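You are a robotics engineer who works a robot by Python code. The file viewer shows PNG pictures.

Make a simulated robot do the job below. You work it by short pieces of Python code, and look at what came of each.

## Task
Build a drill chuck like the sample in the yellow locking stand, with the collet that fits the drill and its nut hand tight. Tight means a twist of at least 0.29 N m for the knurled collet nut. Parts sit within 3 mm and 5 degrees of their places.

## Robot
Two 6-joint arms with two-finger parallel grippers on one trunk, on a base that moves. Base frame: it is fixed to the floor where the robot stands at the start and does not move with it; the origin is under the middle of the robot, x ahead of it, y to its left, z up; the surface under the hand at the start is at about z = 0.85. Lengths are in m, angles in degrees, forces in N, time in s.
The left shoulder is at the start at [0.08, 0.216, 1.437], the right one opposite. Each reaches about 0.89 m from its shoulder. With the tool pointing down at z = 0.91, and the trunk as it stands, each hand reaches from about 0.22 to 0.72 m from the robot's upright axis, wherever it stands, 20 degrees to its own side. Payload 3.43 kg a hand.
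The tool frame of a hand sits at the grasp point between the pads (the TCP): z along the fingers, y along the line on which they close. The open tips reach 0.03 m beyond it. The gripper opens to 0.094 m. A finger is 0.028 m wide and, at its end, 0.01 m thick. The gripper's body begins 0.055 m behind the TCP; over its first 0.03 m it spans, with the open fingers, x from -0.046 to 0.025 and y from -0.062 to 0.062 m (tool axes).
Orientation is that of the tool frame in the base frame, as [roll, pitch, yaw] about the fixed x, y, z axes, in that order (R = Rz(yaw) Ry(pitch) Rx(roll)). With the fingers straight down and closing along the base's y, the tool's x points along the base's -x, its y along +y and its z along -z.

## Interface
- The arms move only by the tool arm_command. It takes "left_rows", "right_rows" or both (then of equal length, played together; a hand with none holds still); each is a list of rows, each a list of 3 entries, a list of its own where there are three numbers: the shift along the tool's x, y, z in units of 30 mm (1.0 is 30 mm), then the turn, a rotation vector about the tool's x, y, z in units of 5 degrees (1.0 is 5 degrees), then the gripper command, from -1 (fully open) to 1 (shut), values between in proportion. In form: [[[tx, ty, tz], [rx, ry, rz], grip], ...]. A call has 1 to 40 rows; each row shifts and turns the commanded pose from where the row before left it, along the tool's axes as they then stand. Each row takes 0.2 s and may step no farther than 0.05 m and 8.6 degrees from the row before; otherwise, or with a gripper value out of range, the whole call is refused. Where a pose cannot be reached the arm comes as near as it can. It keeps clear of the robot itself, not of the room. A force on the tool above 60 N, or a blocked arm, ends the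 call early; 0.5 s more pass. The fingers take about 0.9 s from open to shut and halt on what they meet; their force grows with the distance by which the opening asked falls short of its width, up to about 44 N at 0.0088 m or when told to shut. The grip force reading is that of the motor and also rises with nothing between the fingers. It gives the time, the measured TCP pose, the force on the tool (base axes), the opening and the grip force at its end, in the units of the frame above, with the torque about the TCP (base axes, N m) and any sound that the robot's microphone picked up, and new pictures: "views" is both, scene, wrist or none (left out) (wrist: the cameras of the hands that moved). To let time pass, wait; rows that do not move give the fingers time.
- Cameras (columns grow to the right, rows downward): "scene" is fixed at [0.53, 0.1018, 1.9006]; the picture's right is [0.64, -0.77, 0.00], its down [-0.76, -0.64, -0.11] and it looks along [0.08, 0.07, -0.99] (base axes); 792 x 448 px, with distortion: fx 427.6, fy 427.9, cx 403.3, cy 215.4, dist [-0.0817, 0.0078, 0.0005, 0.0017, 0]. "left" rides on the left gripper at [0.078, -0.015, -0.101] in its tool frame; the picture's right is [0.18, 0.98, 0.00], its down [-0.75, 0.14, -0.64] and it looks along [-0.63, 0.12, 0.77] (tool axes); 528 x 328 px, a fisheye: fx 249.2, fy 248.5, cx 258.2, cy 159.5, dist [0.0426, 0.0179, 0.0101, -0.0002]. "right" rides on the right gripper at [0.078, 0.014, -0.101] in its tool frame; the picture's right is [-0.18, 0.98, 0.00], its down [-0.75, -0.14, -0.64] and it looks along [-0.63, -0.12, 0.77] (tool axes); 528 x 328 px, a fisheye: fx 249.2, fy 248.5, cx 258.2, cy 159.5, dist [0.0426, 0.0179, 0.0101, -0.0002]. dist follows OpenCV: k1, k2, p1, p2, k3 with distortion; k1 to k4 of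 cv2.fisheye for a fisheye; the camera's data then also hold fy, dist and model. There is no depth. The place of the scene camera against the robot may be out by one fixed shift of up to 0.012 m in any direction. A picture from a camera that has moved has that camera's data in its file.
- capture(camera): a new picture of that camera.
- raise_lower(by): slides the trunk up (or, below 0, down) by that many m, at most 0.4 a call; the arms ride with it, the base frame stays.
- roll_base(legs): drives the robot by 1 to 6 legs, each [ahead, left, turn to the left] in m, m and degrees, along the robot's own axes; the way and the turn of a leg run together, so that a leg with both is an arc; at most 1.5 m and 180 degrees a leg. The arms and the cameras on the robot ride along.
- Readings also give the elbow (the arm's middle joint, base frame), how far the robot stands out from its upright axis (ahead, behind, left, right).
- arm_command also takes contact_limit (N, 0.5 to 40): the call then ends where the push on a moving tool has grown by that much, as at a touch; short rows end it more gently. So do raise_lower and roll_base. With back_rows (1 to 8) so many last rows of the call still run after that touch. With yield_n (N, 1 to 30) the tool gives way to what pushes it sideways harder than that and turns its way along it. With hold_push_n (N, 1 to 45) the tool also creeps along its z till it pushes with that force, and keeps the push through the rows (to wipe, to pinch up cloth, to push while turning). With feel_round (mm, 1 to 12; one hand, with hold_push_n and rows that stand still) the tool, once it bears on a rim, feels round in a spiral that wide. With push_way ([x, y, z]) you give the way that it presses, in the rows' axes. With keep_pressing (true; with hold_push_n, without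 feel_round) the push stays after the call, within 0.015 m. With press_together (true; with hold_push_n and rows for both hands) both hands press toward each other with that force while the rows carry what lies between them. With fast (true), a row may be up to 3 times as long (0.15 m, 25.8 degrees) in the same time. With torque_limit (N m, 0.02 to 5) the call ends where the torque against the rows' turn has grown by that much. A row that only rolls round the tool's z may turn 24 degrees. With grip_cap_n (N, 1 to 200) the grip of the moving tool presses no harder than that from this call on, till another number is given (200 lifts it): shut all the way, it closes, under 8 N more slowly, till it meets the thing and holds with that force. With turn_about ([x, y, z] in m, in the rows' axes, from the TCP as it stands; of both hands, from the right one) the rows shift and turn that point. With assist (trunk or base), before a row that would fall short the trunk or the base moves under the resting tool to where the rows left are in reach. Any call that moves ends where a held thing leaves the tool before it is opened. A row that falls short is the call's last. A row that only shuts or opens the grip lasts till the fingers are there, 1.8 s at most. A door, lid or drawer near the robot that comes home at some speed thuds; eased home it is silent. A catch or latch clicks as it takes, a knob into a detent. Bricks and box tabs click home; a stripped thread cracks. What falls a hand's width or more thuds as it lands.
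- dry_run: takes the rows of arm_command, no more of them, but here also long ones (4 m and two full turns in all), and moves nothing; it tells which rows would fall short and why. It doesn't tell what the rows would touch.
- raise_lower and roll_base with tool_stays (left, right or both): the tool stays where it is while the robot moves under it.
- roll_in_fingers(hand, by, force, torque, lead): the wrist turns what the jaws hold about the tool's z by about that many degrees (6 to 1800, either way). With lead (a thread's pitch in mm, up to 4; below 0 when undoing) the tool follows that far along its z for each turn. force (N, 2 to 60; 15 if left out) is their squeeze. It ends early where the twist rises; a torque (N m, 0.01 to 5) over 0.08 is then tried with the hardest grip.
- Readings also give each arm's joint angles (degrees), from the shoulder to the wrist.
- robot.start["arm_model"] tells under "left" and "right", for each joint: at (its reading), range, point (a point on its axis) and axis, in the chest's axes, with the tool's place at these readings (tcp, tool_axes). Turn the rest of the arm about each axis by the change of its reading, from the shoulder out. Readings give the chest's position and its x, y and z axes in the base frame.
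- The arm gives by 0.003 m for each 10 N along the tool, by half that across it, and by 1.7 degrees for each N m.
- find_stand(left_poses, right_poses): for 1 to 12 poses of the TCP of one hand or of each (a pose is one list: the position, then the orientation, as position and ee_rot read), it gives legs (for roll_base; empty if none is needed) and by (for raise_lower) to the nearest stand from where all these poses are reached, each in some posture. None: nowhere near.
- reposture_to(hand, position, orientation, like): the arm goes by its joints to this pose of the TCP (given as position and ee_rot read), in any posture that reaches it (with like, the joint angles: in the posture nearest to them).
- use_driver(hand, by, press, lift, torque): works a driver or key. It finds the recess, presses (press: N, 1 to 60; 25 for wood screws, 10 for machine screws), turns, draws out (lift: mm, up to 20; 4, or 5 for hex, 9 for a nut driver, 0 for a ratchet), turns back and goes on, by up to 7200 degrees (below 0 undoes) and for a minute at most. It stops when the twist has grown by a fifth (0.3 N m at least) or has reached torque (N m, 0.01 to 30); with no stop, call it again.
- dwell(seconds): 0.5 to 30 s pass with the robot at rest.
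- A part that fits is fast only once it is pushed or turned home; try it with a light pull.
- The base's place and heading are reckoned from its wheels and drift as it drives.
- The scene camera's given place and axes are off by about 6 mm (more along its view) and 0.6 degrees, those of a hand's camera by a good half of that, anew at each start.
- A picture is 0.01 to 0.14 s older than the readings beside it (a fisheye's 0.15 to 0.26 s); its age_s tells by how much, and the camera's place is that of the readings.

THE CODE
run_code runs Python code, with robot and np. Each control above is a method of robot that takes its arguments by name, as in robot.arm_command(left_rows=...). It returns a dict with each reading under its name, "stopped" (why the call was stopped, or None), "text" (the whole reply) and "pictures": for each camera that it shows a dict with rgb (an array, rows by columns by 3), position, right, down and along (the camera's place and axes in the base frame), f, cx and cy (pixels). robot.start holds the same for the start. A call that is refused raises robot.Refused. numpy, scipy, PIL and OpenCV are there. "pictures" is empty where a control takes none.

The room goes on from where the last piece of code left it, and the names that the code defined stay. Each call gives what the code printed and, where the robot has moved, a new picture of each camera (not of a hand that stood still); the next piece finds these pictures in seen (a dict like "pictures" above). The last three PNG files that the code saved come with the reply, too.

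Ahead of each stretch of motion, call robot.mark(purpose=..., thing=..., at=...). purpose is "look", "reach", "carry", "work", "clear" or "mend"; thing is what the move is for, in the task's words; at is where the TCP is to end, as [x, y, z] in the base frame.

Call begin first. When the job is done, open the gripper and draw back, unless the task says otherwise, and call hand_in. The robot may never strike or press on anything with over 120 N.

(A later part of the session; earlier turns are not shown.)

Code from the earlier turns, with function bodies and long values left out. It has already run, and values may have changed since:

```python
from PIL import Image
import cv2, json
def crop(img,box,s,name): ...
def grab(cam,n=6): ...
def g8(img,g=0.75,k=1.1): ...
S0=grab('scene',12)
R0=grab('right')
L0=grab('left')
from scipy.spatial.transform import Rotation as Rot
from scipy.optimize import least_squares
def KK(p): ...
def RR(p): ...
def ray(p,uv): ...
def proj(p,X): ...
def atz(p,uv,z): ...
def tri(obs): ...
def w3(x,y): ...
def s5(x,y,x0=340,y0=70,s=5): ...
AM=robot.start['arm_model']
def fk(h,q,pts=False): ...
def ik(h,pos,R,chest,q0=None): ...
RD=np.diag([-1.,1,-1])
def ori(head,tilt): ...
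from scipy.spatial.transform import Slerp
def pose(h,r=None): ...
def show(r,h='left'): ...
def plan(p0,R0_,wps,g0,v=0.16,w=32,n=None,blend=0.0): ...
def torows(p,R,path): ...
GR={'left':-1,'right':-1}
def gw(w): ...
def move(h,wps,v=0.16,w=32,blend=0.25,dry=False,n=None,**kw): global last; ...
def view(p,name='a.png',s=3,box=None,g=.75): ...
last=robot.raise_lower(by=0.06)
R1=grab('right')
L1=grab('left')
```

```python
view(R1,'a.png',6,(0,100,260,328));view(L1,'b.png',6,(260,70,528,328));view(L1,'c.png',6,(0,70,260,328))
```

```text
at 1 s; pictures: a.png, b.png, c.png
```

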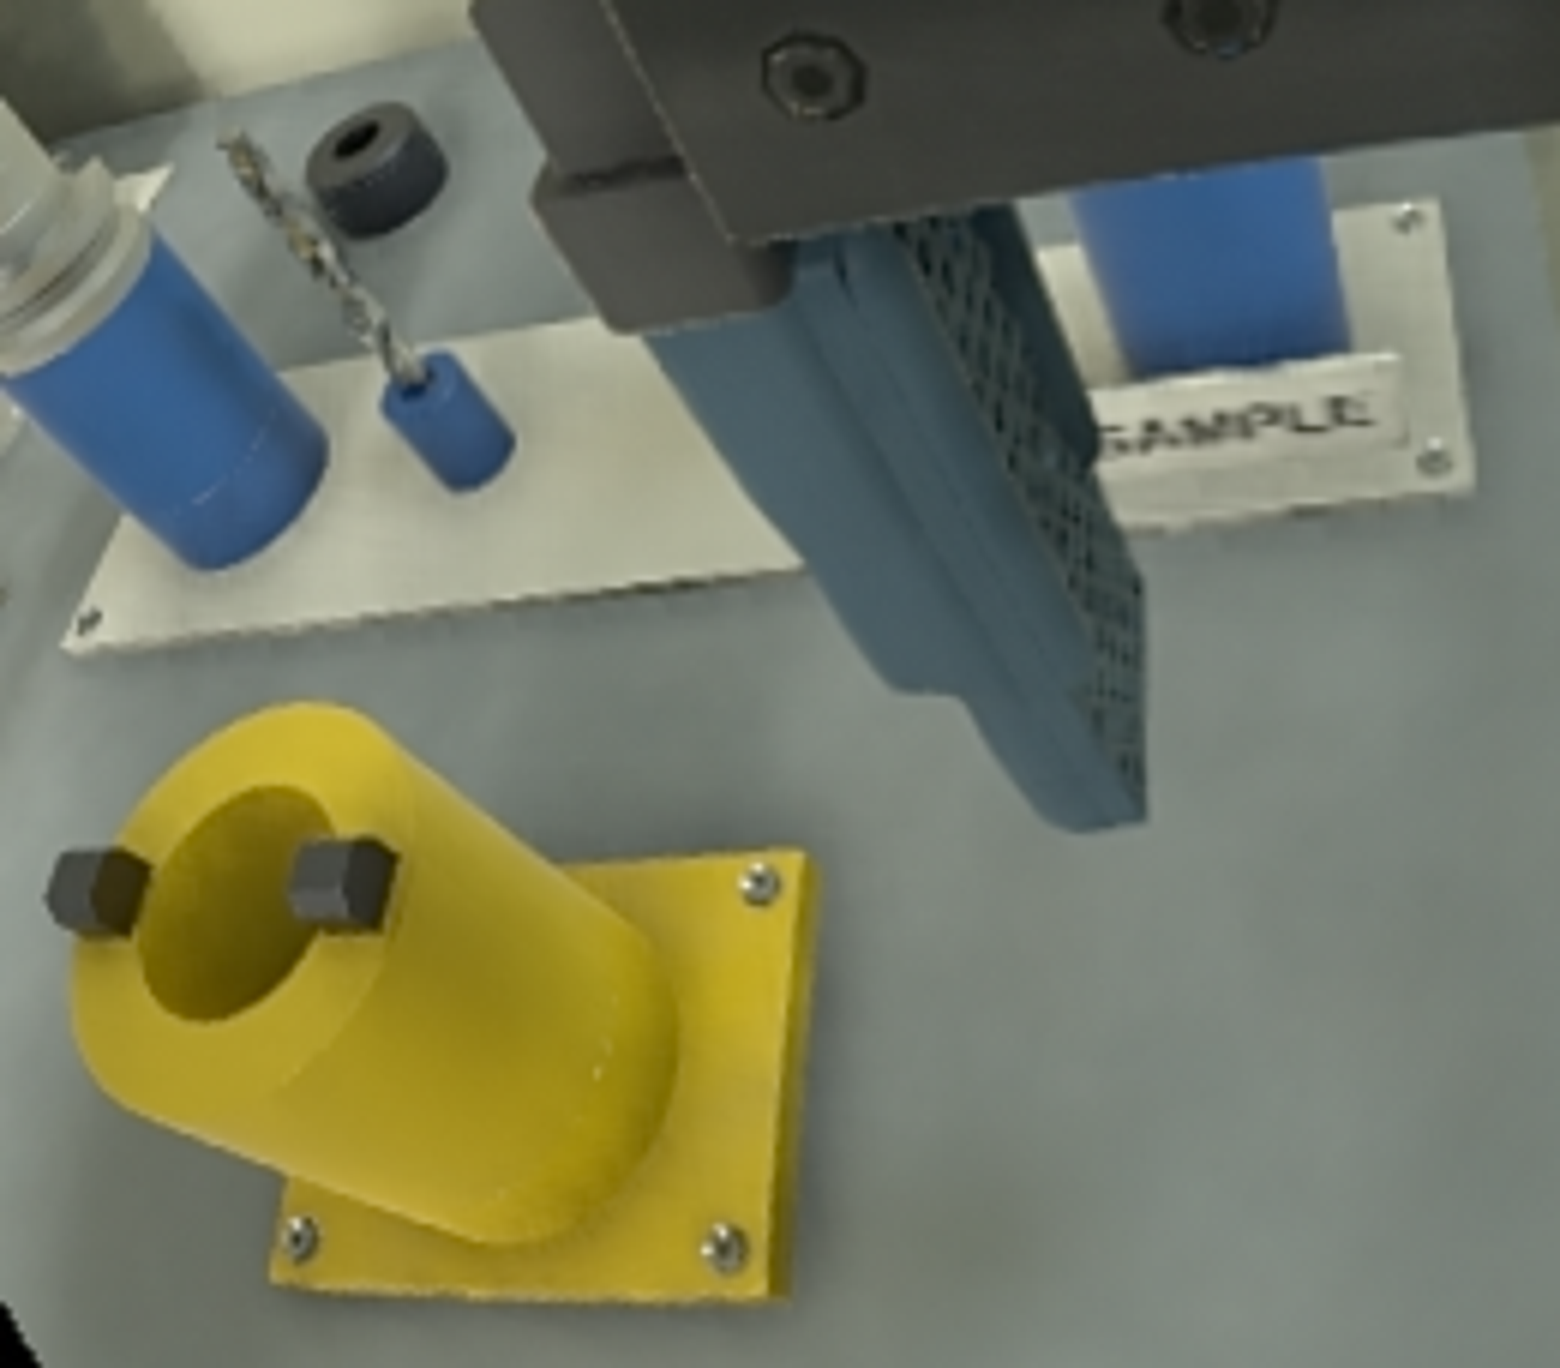

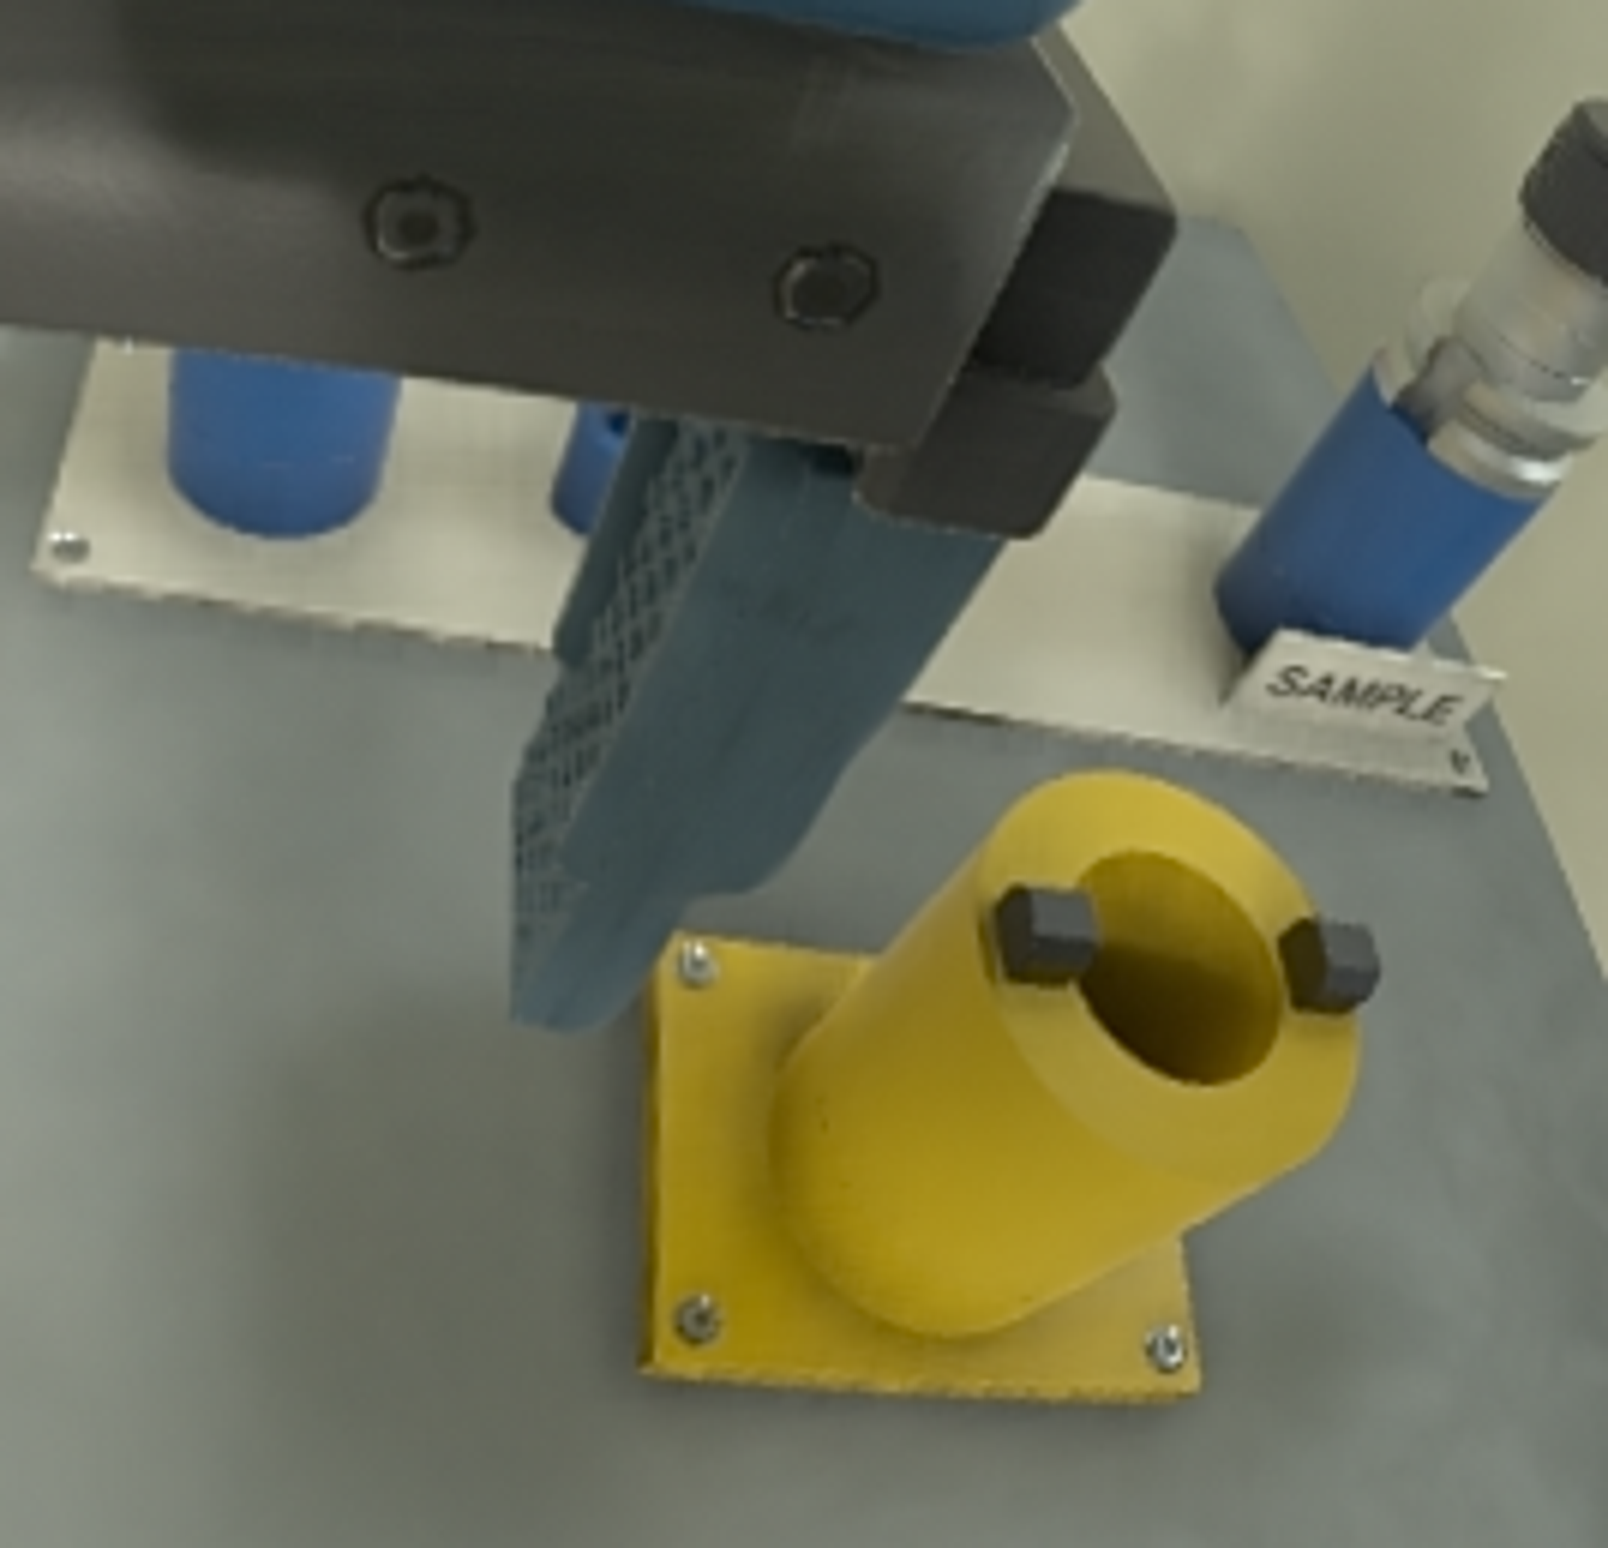

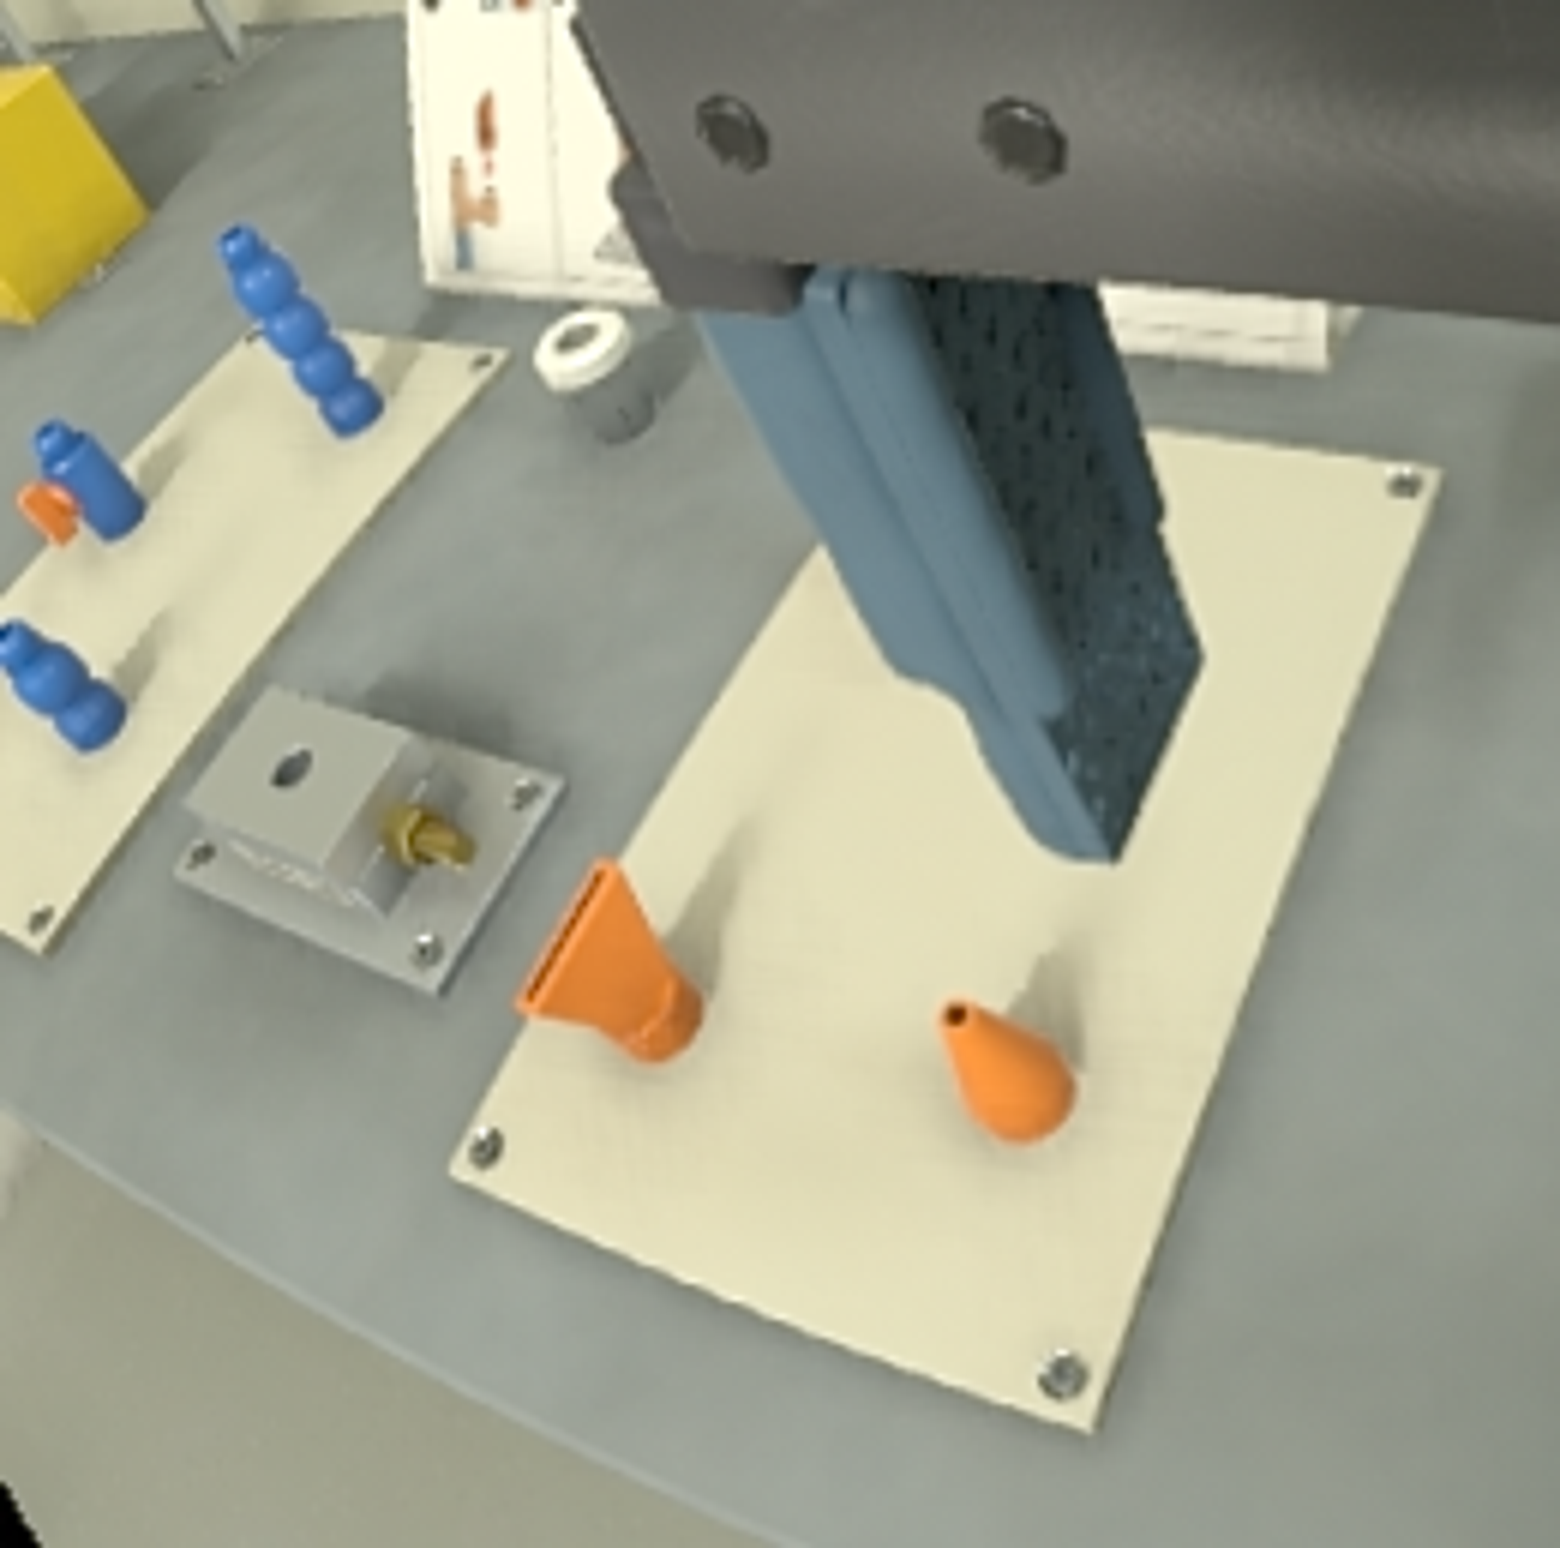

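```python
V={'S0':S0,'R0':R0,'L0':L0,'R1':R1,'L1':L1}
OBS={}
def wc(x,y,x0=0,y0=0,s=3): return np.array([528-(x0+x/s)-0.5,328-(y0+y/s)-0.5])
def add(v,fn,**pts):
    for k,xy in pts.items(): OBS[(v,k)]=fn(*xy)
add('S0',s5,yA=(258,1032),yB=(370,904),yC=(86,881),yD=(197,752),dR=(269,927),dL=(167,834),pA=(763,966),pC=(91,389),sock=(369,492),nut=(408,146),red=(939,497),green=(750,330),tip=(376,444))
add('S0',lambda x,y:s5(x,y,120,0),white=(668,284),qB=(1107,636),qC=(544,797),qD=(880,438),mA=(525,673),mB=(596,601),mC=(380,541),mH=(461,550),rB=(591,193),rA=(262,537))
add('R0',wc,yA=(279,891),yB=(314,681),yC=(48,884),pA=(707,447),sock=(152,417),nut=(138,306),tip=(50,270))
add('L0',wc,yA=(1455,841),yC=(1192,827),pA=(1574,529),pC=(813,401),red=(1363,240),white=(250,309),qA=(472,859),qB=(689,370),qC=(161,731),mA=(142,625),mB=(202,540),mC=(31,579),mH=(76,524),rB=(203,329),cone=(414,640))
add('R1',lambda x,y:wc(x,y,0,100,6),yA=(724,1248),yB=(759,884),yC=(298,1238),pA=(1434,460),pB=(1407,215),pC=(89,621),sock=(413,385),nut=(358,139),tip=(232,138),dR=(321,881),dL=(73,889))
add('L1',lambda x,y:wc(x,y,260,70,6),yA=(1166,1347),yC=(698,1319),yD=(697,963),pA=(1460,762),pC=(69,544),dL=(1064,913),dR=(1349,951))
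add('L1',lambda x,y:wc(x,y,0,70,6),white=(578,341),qA=(1063,1374),qB=(1404,483),qC=(485,1146),mA=(426,948),mB=(525,795),mC=(202,855),mH=(292,768),rB=(483,360),rA=(40,918),cone=(956,1015))
CAL={'S':np.zeros(6),'L':np.zeros(6),'R':np.zeros(6)};VE={};PT={};EP={};DR={}
def corr(p,c,e=None,d=None):
    q=dict(p);R=RR(p);c=np.array(c)+(0 if e is None else e)
    pos=p['position']+R@c[:3]*1e-3;R=R@Rot.from_rotvec(np.radians(c[3:])).as_matrix()
    if d is not None:
        Z=Rot.from_euler('z',d[2],degrees=True).as_matrix();o=np.array([.55,.16,0]);pos=Z@(pos-o)+o+np.r_[d[:2],0]*1e-3;R=Z@R
    q['position']=pos;q['right'],q['down'],q['along']=R.T;return q
def C(v): return corr(V[v],CAL[v[0]],VE.get(v),DR.get(EP.get(v)))
def CN(p,c='L'): return corr(p,CAL[c])
EXTRA=[]
def ba(verbose=True):
    names=sorted({k for v,k in OBS if sum(1 for vv,kk in OBS if kk==k)>1});vs=sorted({v for v,k in OBS});eps=sorted(set(EP.values()))
    for k in names:
        if k not in PT: PT[k]=tri([(C(v),uv) for (v,kk),uv in OBS.items() if kk==k])[0]
    x0=np.concatenate([CAL[c] for c in 'SLR']+[VE.get(v,np.zeros(6)) for v in vs]+[DR.get(e,np.zeros(3)) for e in eps]+[PT[k]*1000 for k in names])
    byv={v:[k for k in names if (v,k) in OBS] for v in vs}
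    def un(x):
        i=0
        for c in 'SLR': CAL[c]=x[i:i+6];i+=6
        for v in vs: VE[v]=x[i:i+6];i+=6
        for e in eps: DR[e]=x[i:i+3];i+=3
        for k in names: PT[k]=x[i:i+3]/1000;i+=3
    def f(x):
        un(x);r=[CAL['S']/[9,9,12,.6,.6,.6],CAL['L']/[3,3,4,.35,.35,.35],CAL['R']/[3,3,4,.35,.35,.35]]+[VE[v]/[.4,.4,.4,.07,.07,.07] for v in vs]+[DR[e]/[20,20,2] for e in eps]
        for v in vs:
            if byv[v]: r.append(((proj(C(v),[PT[k] for k in byv[v]])-np.array([OBS[(v,k)] for k in byv[v]]))/0.35).ravel())
        for g in (['yA','yB','yC','yD'],['pA','pB','pC','pD'],['qA','qB','qC','qD'],['dL','dR']):
            z=np.array([PT[k][2] for k in g if k in names]);r.append((z-z.mean())/0.0003)
        for e in EXTRA: r.append(np.ravel(e()))
        return np.concatenate(r)
    s=least_squares(f,x0,loss='soft_l1',f_scale=2);un(s.x.copy())
    sd=np.sqrt(np.diag(np.linalg.inv(s.jac.T@s.jac)))
    for i,c in enumerate('SLR'): print(c,CAL[c].round(2),'sd',sd[6*i:6*i+6].round(2))
    print('drift',DR)
    if verbose:
        for k in names: print(k,PT[k].round(4),end='; ')
    print('\nbig',[(v,k,(proj(C(v),PT[k])-uv).round(1).tolist()) for (v,k),uv in OBS.items() if k in names and np.linalg.norm(proj(C(v),PT[k])-uv)>0.9])
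ba()
def onaxis(p,uv,xy):
    d=ray(p,uv);t=(np.array(xy)-p['position'][:2])@d[:2]/(d[:2]@d[:2]);return p['position']+t*d
print('sample nut mid',onaxis(C('L1'),wc(1600,170,260,70,6),(.735,-.012)))
print('holder base',atz(C('S0'),(384.5,147),.86),'top',[atz(C('S0'),(381.5,124.5),z) for z in (1.02,1.04,1.06)])
```

```text
S [ 3.34 -1.39 -7.79  0.76  0.36 -0.15] sd [4.57 5.19 5.86 0.3  0.26 0.25]
L [ 0.89 -1.   -0.27 -0.46 -0.02  0.27] sd [2.54 2.28 2.88 0.22 0.2  0.2 ]
R [-0.34  0.61  0.86  0.43 -0.21 -0.31] sd [2.53 2.28 2.89 0.25 0.22 0.21]
drift {}
cone [0.5133 0.4836 0.8956]; dL [0.547  0.1921 0.9663]; dR [0.5454 0.1314 0.966 ]; mA [0.5017 0.6718 0.8513]; mB [0.5535 0.6686 0.8527]; mC [0.5029 0.783  0.8519]; mH [0.5282 0.7262 0.8823]; nut [0.8928 0.3349 0.8768]; pA [ 0.6888 -0.0636  0.8544]; pC [0.6966 0.3809 0.8543]; qA [0.4569 0.4539 0.8532]; qB [0.7104 0.449  0.8533]; qC [0.4597 0.6168 0.8532]; rA [0.4637 0.8342 0.854 ]; rB [0.7185 0.8318 0.853 ]; red [0.9191 0.0179 0.8886]; sock [0.7392 0.2333 0.8893]; tip [0.7394 0.2319 0.9842]; white [0.7016 0.7415 0.8848]; yA [0.5055 0.1065 0.8614]; yB [0.5878 0.1044 0.8615]; yC [0.5072 0.219  0.8616]; yD [0.5899 0.2168 0.8616]; 
big []
sample nut mid [ 0.7419 -0.0056  1.0279]
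holder base [0.7399 0.3273 0.86  ] top [array([0.7423, 0.3301, 1.02  ]), array([0.7375, 0.325 , 1.04  ]), array([0.7328, 0.3198, 1.06  ])]
at 1 s; pictures: none, as the robot has not moved
```

```python
robot.mark(purpose='reach',thing='tool holder of the drill chuck',at=[0.692,0.310,1.095])
move('left',[([0.692,0.310,1.095],ori(20,30),-1)])
V['L2']=grab('left');view(V['L2'],'a.png');view(V['L2'],'b.png',7,(170,100,370,328))
```

```text
None {'clock': 3.6, 'left_position': [0.6928, 0.3098, 1.0965], 'left_ee_rot': [179.8, 30.1, -159.8], 'left_ft_force': [0.0, 0.1, 0.1], 'left_wrist_torque': [0.04, 0.0, 0.01], 'left_gripper_width': 0.0941, 'left_gripper_force': 0.0, 'left_joint angles': [6.4, 29.1, 0.0, 81.1, -7.0, -80.9, 13.0], 'left_elbow': [0.2876, 0.2401, 1.1991], "left joints allow a turn about the tool's z of": [180.0, -160.0], 'robot x, y, heading': [0.0069, -0.0006, 0.1], 'chest position': [0.0004, -0.0001, 1.4974]}
   left joints allow a turn about the tool's z of: [180.0, -160.0]
err mm [ 0.8 -0.2  1.5] deg [ 0.2  -0.03  0.3 ]
at 4 s; pictures: scene, left, a.png, b.png
```

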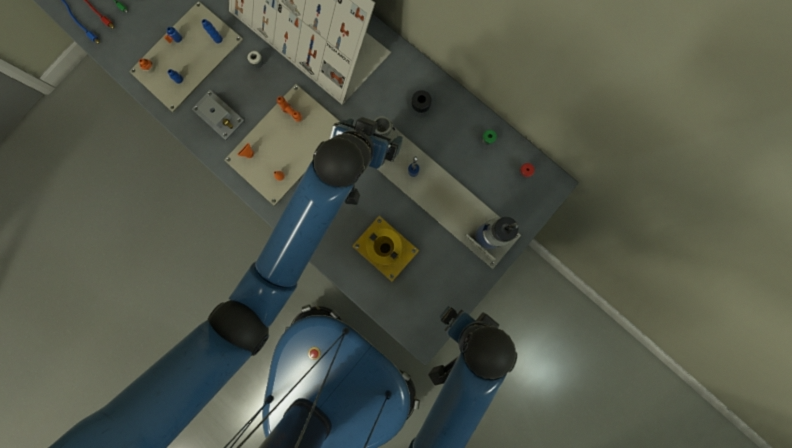

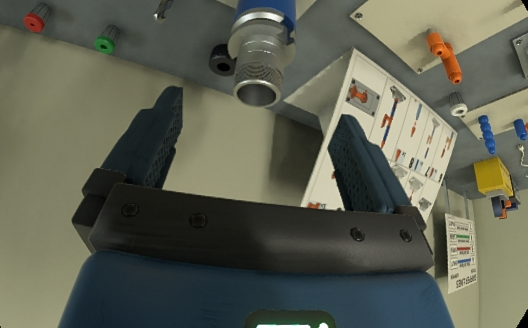

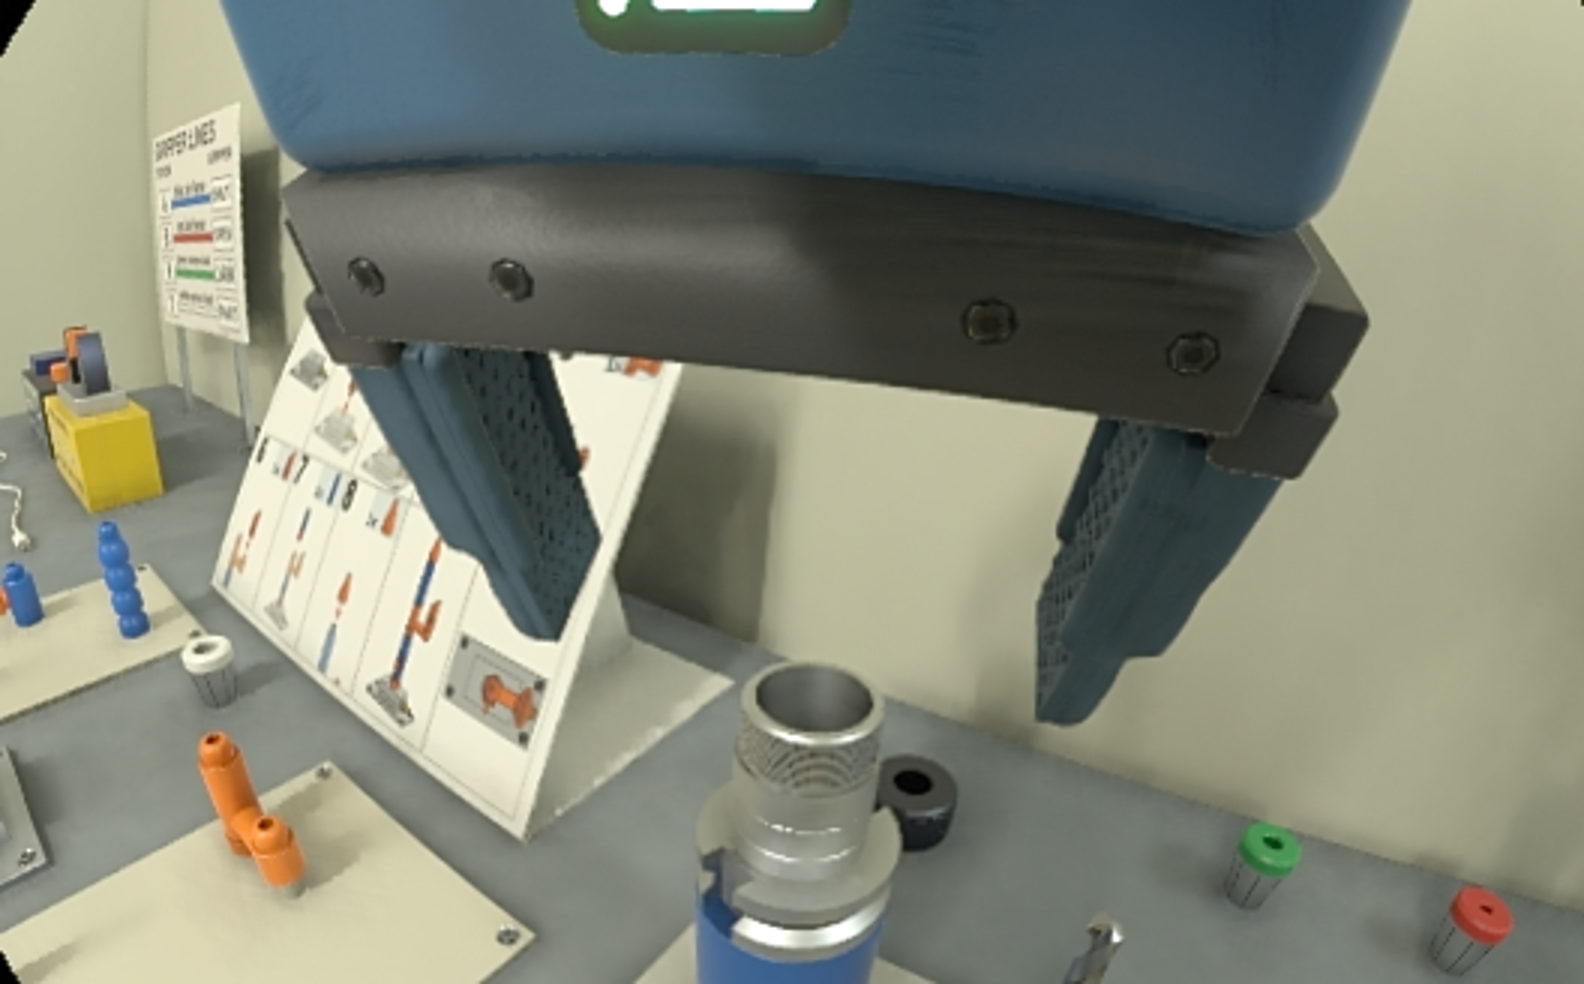

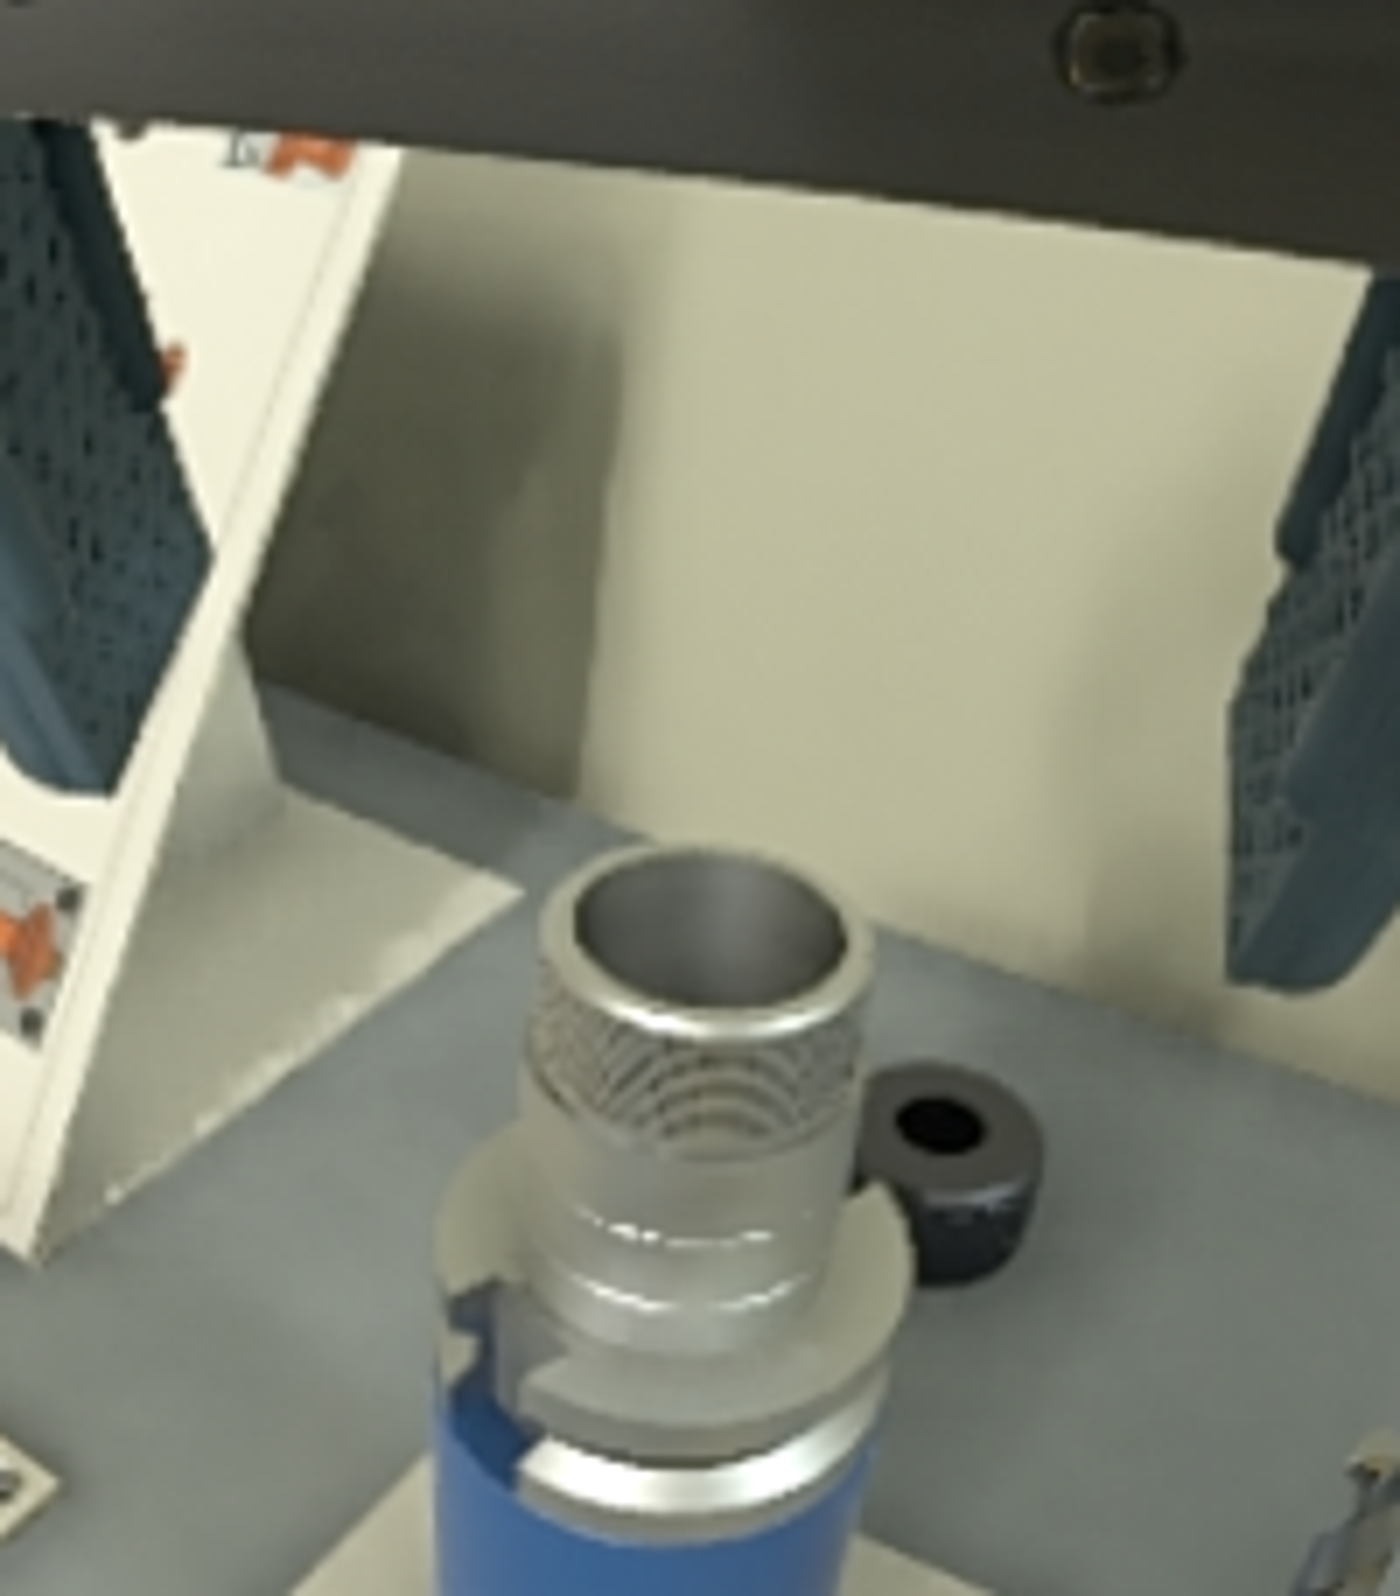

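```python
add('L2',wc,white=(207,646),qB=(507,935),qD=(323,771),mB=(27,857),red=(1487,908),green=(1274,843),tA=(212,740),tB=(266,824))
add('L2',lambda x,y:wc(x,y,170,100,7),nut=(941,1124),hold=(711,930))
add('S0',lambda x,y:s5(x,y,120,0),tA=(799,494),tB=(877,572))
add('S0',lambda x,y:s5(x,y,350,80,10),hold=(322,450))
def toolcam(p,h,r):
    t,R=pose(h,r);q=dict(p);q['position']=R.T@(p['position']-t);q['right'],q['down'],q['along']=(R.T@RR(p)).T;return q
TL=toolcam(L0,'left',robot.start);TL2=toolcam(V['L2'],'left',last);TR=toolcam(R0,'right',robot.start)
print(TL['position'],TL2['position'],TR['position'],TL['along'],TL2['along'],TR['along'])
for k in('position','right','down','along'): TL[k]=(TL[k]+TL2[k])/2
def aty(p,uv,y):
    d=ray(p,uv); return p['position']+d*(y-p['position'][1])/d[1]
def atx(p,uv,x):
    d=ray(p,uv); return p['position']+d*(x-p['position'][0])/d[0]
FL=[(wc(1116,860,0,70,6),.047),(wc(1204,657,0,70,6),.047),(wc(511,1017,260,70,6),-.047),(wc(513,783,260,70,6),-.047)]
FR=[(wc(1148,821,0,100,6),.047),(wc(1143,578,0,100,6),.047),(wc(1055,630),-.047),(wc(1008,531),-.047)]
SL=[wc(732,133,0,70,6),wc(1023,140,0,70,6),wc(418,223,260,70,6),wc(826,286,260,70,6)]
SR=[wc(406,339),wc(610,305),wc(1090,263),wc(1238,260)]
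def fing():
    for T,F,S,c in((TL,FL,SL,'L'),(TR,FR,SR,'R')):
        print(c,np.array([aty(CN(T,c),uv,y) for uv,y in F]).round(4).tolist());print('  ',np.array([atx(CN(T,c),uv,.023) for uv in S]).round(4).tolist())
ba();fing()
```

```text
[ 0.0762 -0.0155 -0.0986] [ 0.0785 -0.0132 -0.0998] [ 0.0769  0.0152 -0.1016] [-0.6304  0.1172  0.7673] [-0.6302  0.115   0.7679] [-0.6285 -0.1208  0.7684]
S [ 2.44 -2.14 -6.86  0.68  0.35 -0.44] sd [3.66 4.75 3.74 0.28 0.21 0.18]
L [ 1.47 -2.14 -1.3  -0.38 -0.02  0.01] sd [2.08 1.73 1.83 0.19 0.14 0.15]
R [-1.01  0.91  0.65  0.4  -0.01 -0.53] sd [2.43 2.04 2.26 0.22 0.18 0.16]
drift {}
cone [0.5107 0.4832 0.8958]; dL [0.5459 0.1923 0.9665]; dR [0.5446 0.1314 0.9662]; green [0.9232 0.1436 0.8893]; hold [0.7402 0.3294 1.0222]; mA [0.4983 0.6706 0.8513]; mB [0.5498 0.6676 0.8525]; mC [0.4991 0.7818 0.8515]; mH [0.5246 0.7252 0.8819]; nut [0.8902 0.336  0.8779]; pA [ 0.6888 -0.063   0.8551]; pC [0.694  0.3814 0.855 ]; qA [0.4546 0.4536 0.8532]; qB [0.7076 0.4495 0.8532]; qC [0.4566 0.6158 0.8532]; qD [0.7105 0.6132 0.8532]; rA [0.4597 0.8328 0.8534]; rB [0.7141 0.8318 0.8521]; red [0.9187 0.0202 0.8893]; sock [0.7376 0.234  0.89  ]; tA [0.6525 0.5929 0.9178]; tB [0.6518 0.5447 0.8974]; tip [0.7378 0.2327 0.9848]; white [0.6975 0.7413 0.8849]; yA [0.5048 0.1061 0.8617]; yB [0.5871 0.1045 0.8618]; yC [0.5059 0.2189 0.8619]; yD [0.5886 0.217  0.8618]; 
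big [('L2', 'white', [-0.1, -1.1])]
L [[0.0203, 0.047, 0.0246], [-0.0055, 0.047, 0.0249], [0.0149, -0.047, 0.0353], [-0.0135, -0.047, 0.0357]]
   [[0.023, 0.0478, -0.0592], [0.023, 0.028, -0.0593], [0.023, -0.0196, -0.0596], [0.023, -0.0391, -0.0597]]
R [[0.0135, 0.047, 0.0288], [-0.0139, 0.047, 0.0274], [0.0161, -0.047, 0.0219], [-0.0108, -0.047, 0.0244]]
   [[0.023, 0.0391, -0.0657], [0.023, 0.0209, -0.0658], [0.023, -0.0228, -0.0661], [0.023, -0.0407, -0.0662]]
at 4 s; pictures: none, as the robot has not moved
```

```python
for v in V: print(v,V[v]['position'],V[v]['along'],V[v]['right'])
for i in range(3):
    r=robot.capture(camera='left');print(r['pictures']['left']['position'],list(r.keys()))
print(r['text'])
for r in (robot.start,last):
    p,R=fk('left',r['left_joint angles']);Cx=np.array(r['chest axes']).T
    print(Cx@p+r['chest position'],r['left_position'],Rot.from_matrix(Cx@R).as_euler('xyz',degrees=True),r['left_ee_rot'],r['chest axes'])
print(last['text'])
```

```text
S0 [0.53   0.1018 1.9006] [ 0.0849  0.0712 -0.9938] [ 0.6425 -0.7663  0.    ]
R0 [ 0.4486 -0.0638  1.101 ] [ 0.63   -0.1183 -0.7675] [ 0.184   0.9829 -0.0005]
L0 [0.4272 0.3329 1.0969] [ 0.6331  0.1185 -0.7649] [-0.1825  0.9832  0.0013]
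R1 [ 0.4475 -0.0644  1.1609] [ 0.6314 -0.119  -0.7663] [ 0.184   0.9829 -0.0012]
L1 [0.4264 0.3331 1.1583] [ 0.6341  0.1189 -0.764 ] [-0.185   0.9828 -0.0006]
L2 [0.5868 0.2564 1.1434] [ 0.8323  0.4316 -0.348 ] [-0.4875  0.8687 -0.0884]
[0.5868 0.2564 1.1434] ['stopped', 'text', 'taken', 'pictures']
[0.5868 0.2564 1.1434] ['stopped', 'text', 'taken', 'pictures']
[0.5868 0.2564 1.1434] ['stopped', 'text', 'taken', 'pictures']
taken
[0.5038 0.3469 0.9992] [0.5037, 0.3486, 0.9986] [ 179.9402    0.1891 -179.9944] [179.9, 0.2, 180.0] [[1.0, 0.0, -0.0002], [0.0, 1.0, -0.0001], [0.0002, 0.0001, 1.0]]
[0.6926 0.309  1.0964] [0.6928, 0.3098, 1.0965] [ 179.8928   30.086  -159.922 ] [179.8, 30.1, -159.8] [[1.0, 0.0, -0.0004], [0.0, 1.0, -0.0001], [0.0004, 0.0001, 1.0]]
clock: 3.6
left_position: [0.6928, 0.3098, 1.0965]
left_ee_rot: [179.8, 30.1, -159.8]
left_ft_force: [0.0, 0.1, 0.1]
left_wrist_torque: [0.04, 0.0, 0.01]
left_gripper_width: 0.0941
left_gripper_force: 0.0
left_joint angles: [6.4, 29.1, 0.0, 81.1, -7.0, -80.9, 13.0]
left_elbow: [0.2876, 0.2401, 1.1991]
right_position: [0.5257, -0.0789, 1.0597]
right_ee_rot: [179.9, 0.1, -179.9]
right_ft_force: [0.0, 0.4, 1.3]
right_wrist_torque: [0.02, 0.02, 0.0]
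right_gripper_width: 0.094
right_gripper_force: 0.2
right_joint angles: [-17.0, 20.4, 0.0, 93.5, 0.0, -113.9, 17.0]
right_elbow: [0.2341, -0.167, 1.1687]
left joints allow a turn about the tool's z of: [180.0, -160.0]
trunk travel left (down, up): [-0.828, 0.012]
robot x, y, heading: [0.0069, -0.0006, 0.1]
stands out: [0.737, 0.332, 0.373, 0.304]
chest position: [0.0004, -0.0001, 1.4974]
chest axes: [[1.0, 0.0, -0.0004], [0.0, 1.0, -0.0001], [0.0004, 0.0001, 1.0]]
at 4 s; pictures: none, as the robot has not moved
```

```python
TL['position']=np.array([.078,-.0147,-.1007]);TR['position']=np.array([.078,.0143,-.101]);TM={'L':TL,'R':TR}
def fused(h,r):
    t,R=pose(h,r)
    if h+'_joint angles' in r:
        p,Rf=fk(h,r[h+'_joint angles']);Cx=np.array(r['chest axes']).T
        pf=Cx@p+r['chest position']
        if np.linalg.norm(pf-t)<.003: t=.7*t+.3*pf;R=Rot.from_matrix([R,R,Cx@Rf]).mean().as_matrix()
    return t,R
def fix(p,h,r):
    T=TM[h[0].upper()];t,R=fused(h,r);q=dict(p);q['raw']=p['position']
    Rc=Rot.from_matrix([R@RR(T),RR(p)]).mean().as_matrix();R=Rc@RR(T).T
    q['position']=.8*(t+R@T['position'])+.2*p['position'];q['right'],q['down'],q['along']=Rc.T
    q['tcp']=q['position']-R@T['position'];q['R']=R;return q
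V['L0']=fix(L0,'left',robot.start);V['R0']=fix(R0,'right',robot.start);V['R1']=fix(R1,'right',last);V['L2']=fix(V['L2'],'left',last)
V['L1']=fix(L1,'left',{'left_position':[0.5038,0.3475,1.0583],'left_ee_rot':[179.9,.2,180.]})
def snap(name,n=8):
    h={'L':'left','R':'right'}[name[0]];V[name]=fix(grab(h,n),h,last)
    if EPOCH: EP[name]=EPOCH
    return V[name]
EPOCH=0
def efing():
    r=[];Ss=[];Fs=[]
    for T,F,S,c in((TL,FL,SL,'L'),(TR,FR,SR,'R')):
        cam=CN(T,c);Fs.append(np.array([aty(cam,uv,y) for uv,y in F]))
        d=ray(cam,S);Ss.append(cam['position']+d*((.023-cam['position'][0])/d[:,0])[:,None])
    F=np.concatenate(Fs);sg=np.array([1,-1]*4);hw=(F[:,0]*sg).mean();zt=F[:,2].mean()
    r+=[(F[:,0]-sg*hw)/.0007,(F[:,2]-zt)/.0012,[(hw-.014)/.0005,(zt-.03)/.0007]]
    for S in Ss: r+=[[(S[0,1]+S[3,1])/.0005,(S[1,1]+S[2,1])/.0005,(S[0,2]-S[3,2])/.0004]]
    r+=[(Ss[0]-Ss[1])[[0,3],1:].ravel()/.0004]
    return np.concatenate(r)
EXTRA[:]=[efing]
ba();fing()
```

```text
S [ 6.64 -0.04 -3.39  0.92  0.28 -0.26] sd [3.14 4.56 2.61 0.27 0.19 0.13]
L [-1.74  0.74  3.92 -0.36  0.16  0.29] sd [0.23 0.69 0.73 0.16 0.1  0.09]
R [ 1.26 -0.18  4.68  0.11 -0.08 -0.18] sd [0.23 0.71 0.74 0.18 0.1  0.09]
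drift {}
cone [0.515  0.481  0.8976]; dL [0.5496 0.1913 0.9649]; dR [0.548  0.1309 0.9646]; green [0.9262 0.1424 0.8889]; hold [0.7432 0.3266 1.0245]; mA [0.5036 0.669  0.8528]; mB [0.5547 0.6653 0.8547]; mC [0.5047 0.7798 0.8537]; mH [0.53   0.7232 0.8836]; nut [0.8942 0.3342 0.8774]; pA [ 0.6912 -0.0627  0.8532]; pC [0.6992 0.3803 0.8533]; qA [0.4594 0.4526 0.8536]; qB [0.7119 0.4479 0.8536]; qC [0.462  0.6152 0.8536]; qD [0.7152 0.6119 0.8536]; rA [0.4656 0.8304 0.8562]; rB [0.7195 0.8295 0.8541]; red [0.9218 0.019  0.8878]; sock [0.7413 0.2329 0.8889]; tA [0.6573 0.5906 0.9195]; tB [0.6566 0.5426 0.8991]; tip [0.7411 0.2314 0.9833]; white [0.7025 0.739  0.8864]; yA [0.5084 0.1062 0.8604]; yB [0.5903 0.1044 0.8605]; yC [0.5101 0.2182 0.8606]; yD [0.5924 0.2163 0.8606]; 
big [('R1', 'dL', [-0.2, 0.9]), ('L2', 'white', [-0.1, -0.9])]
L [[0.013, 0.047, 0.029], [-0.0136, 0.047, 0.0294], [0.0135, -0.047, 0.0284], [-0.0131, -0.047, 0.0288]]
   [[0.023, 0.0396, -0.0626], [0.023, 0.0217, -0.0625], [0.023, -0.0214, -0.0625], [0.023, -0.0391, -0.0625]]
R [[0.0133, 0.047, 0.0292], [-0.0137, 0.047, 0.0283], [0.0138, -0.047, 0.0279], [-0.0132, -0.047, 0.03]]
   [[0.023, 0.0392, -0.0625], [0.023, 0.0215, -0.0626], [0.023, -0.0213, -0.0625], [0.023, -0.039, -0.0626]]
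at 4 s; pictures: none, as the robot has not moved
```

```python
def rect(p,c,half=0.04,N=640,g=.75,circles=(),grid=0.01):
    a=(np.arange(N)+.5)/N*2*half-half;X,Y=np.meshgrid(-a,-a,indexing='ij')
    uv=proj(p,np.c_[c[0]+X.ravel(),c[1]+Y.ravel(),np.full(N*N,c[2])]).astype(np.float32).reshape(N,N,2)
    im=g8(np.clip(cv2.remap(p['rgb'].astype(np.float32),uv[...,0],uv[...,1],cv2.INTER_CUBIC),0,255),g).copy()
    if grid:
        for i in np.arange(-8,9):
            for j in np.arange(-8,9): cv2.circle(im,(int(N/2+i*grid/half*N/2),int(N/2+j*grid/half*N/2)),2 if i==j==0 else 1,(255,0,0),-1)
    for r in circles:
        for t in np.arange(0,360,6): cv2.circle(im,(int(round(N/2-.5+r/half*N/2*np.cos(np.radians(t)))),int(round(N/2-.5+r/half*N/2*np.sin(np.radians(t))))),1,(255,0,255),-1)
    return im
def over(p,curves,name,s=7,box=None,g=.75):
    box=box or (0,0,528,328)
    im=np.array(Image.fromarray(g8(p['rgb'],g)[::-1,::-1].copy()).crop(box).resize(((box[2]-box[0])*s,(box[3]-box[1])*s),Image.BICUBIC))
    for i,cv in enumerate(curves):
        for u,v in np.atleast_2d(proj(p,cv)): cv2.circle(im,(int((527.5-u-box[0])*s),int((327.5-v-box[1])*s)),1,[(255,0,0),(0,255,0),(255,0,255),(0,255,255)][i%4],-1)
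    if name: Image.fromarray(im).save(name)
    return im
def circ(c,r,n=72): t=np.linspace(0,2*np.pi,n,endpoint=False);return np.c_[c[0]+r*np.cos(t),c[1]+r*np.sin(t),np.full(n,c[2])]
def fitc(P):
    s=least_squares(lambda x:np.hypot(P[:,0]-x[0],P[:,1]-x[1])-x[2],[P[:,0].mean(),P[:,1].mean(),.02]);return s.x.round(4),np.abs(s.fun).max().round(4)
c=C('L2');b7=lambda x,y:wc(x,y,170,100,7)
rim=[(573,918),(600,873),(690,850),(790,876),(848,938),(810,990),(725,1009),(630,988)]
fl=[(437,1230),(470,1152),(443,1292),(517,1383),(600,1416),(700,1424),(800,1395),(880,1340),(914,1260),(880,1181)]
for z in(1.02,1.0245): print(z,fitc(np.array([atz(c,b7(*q),z) for q in rim])))
for z in(.97,.975,.98,.985):
    cc,e=fitc(np.array([atz(c,b7(*q),z) for q in fl]));print(z,cc,e,[np.degrees(np.arctan2(*(atz(c,b7(*q),z)[:2]-cc[:2])[::-1])).round(1) for q in [(446,1300),(517,1383),(880,1181),(497,1273),(570,1355)]])
Image.fromarray(np.hstack([rect(c,[.743,.3266,.978],circles=[.0315]),rect(C('L1'),[.549,.161,.9647],half=.045)])).save('a.png')
Image.fromarray(np.vstack([np.hstack([rect(cc,PT[k],.02,400,grid=.005) for k in('red','green','white','tip')]) for cc in (c,C('S0'))])).save('b.png')
view(c,'c.png',9,(340,260,520,328))
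```

```text
1.02 (array([0.7497, 0.3299, 0.0166]), np.float64(0.0006))
1.0245 (array([0.7439, 0.3271, 0.016 ]), np.float64(0.0006))
0.97 [0.7461 0.3285 0.0321] 0.0011 [np.float64(145.8), np.float64(174.9), np.float64(-36.2), np.float64(140.5), np.float64(179.7)]
0.975 [0.7416 0.3263 0.0312] 0.0011 [np.float64(145.7), np.float64(174.7), np.float64(-36.1), np.float64(140.3), np.float64(179.5)]
0.98 [0.7371 0.3242 0.0302] 0.001 [np.float64(145.7), np.float64(174.7), np.float64(-36.1), np.float64(140.3), np.float64(179.6)]
0.985 [0.7326 0.3221 0.0293] 0.001 [np.float64(145.7), np.float64(174.8), np.float64(-36.1), np.float64(140.3), np.float64(179.6)]
at 4 s; pictures: a.png, b.png, c.png
```

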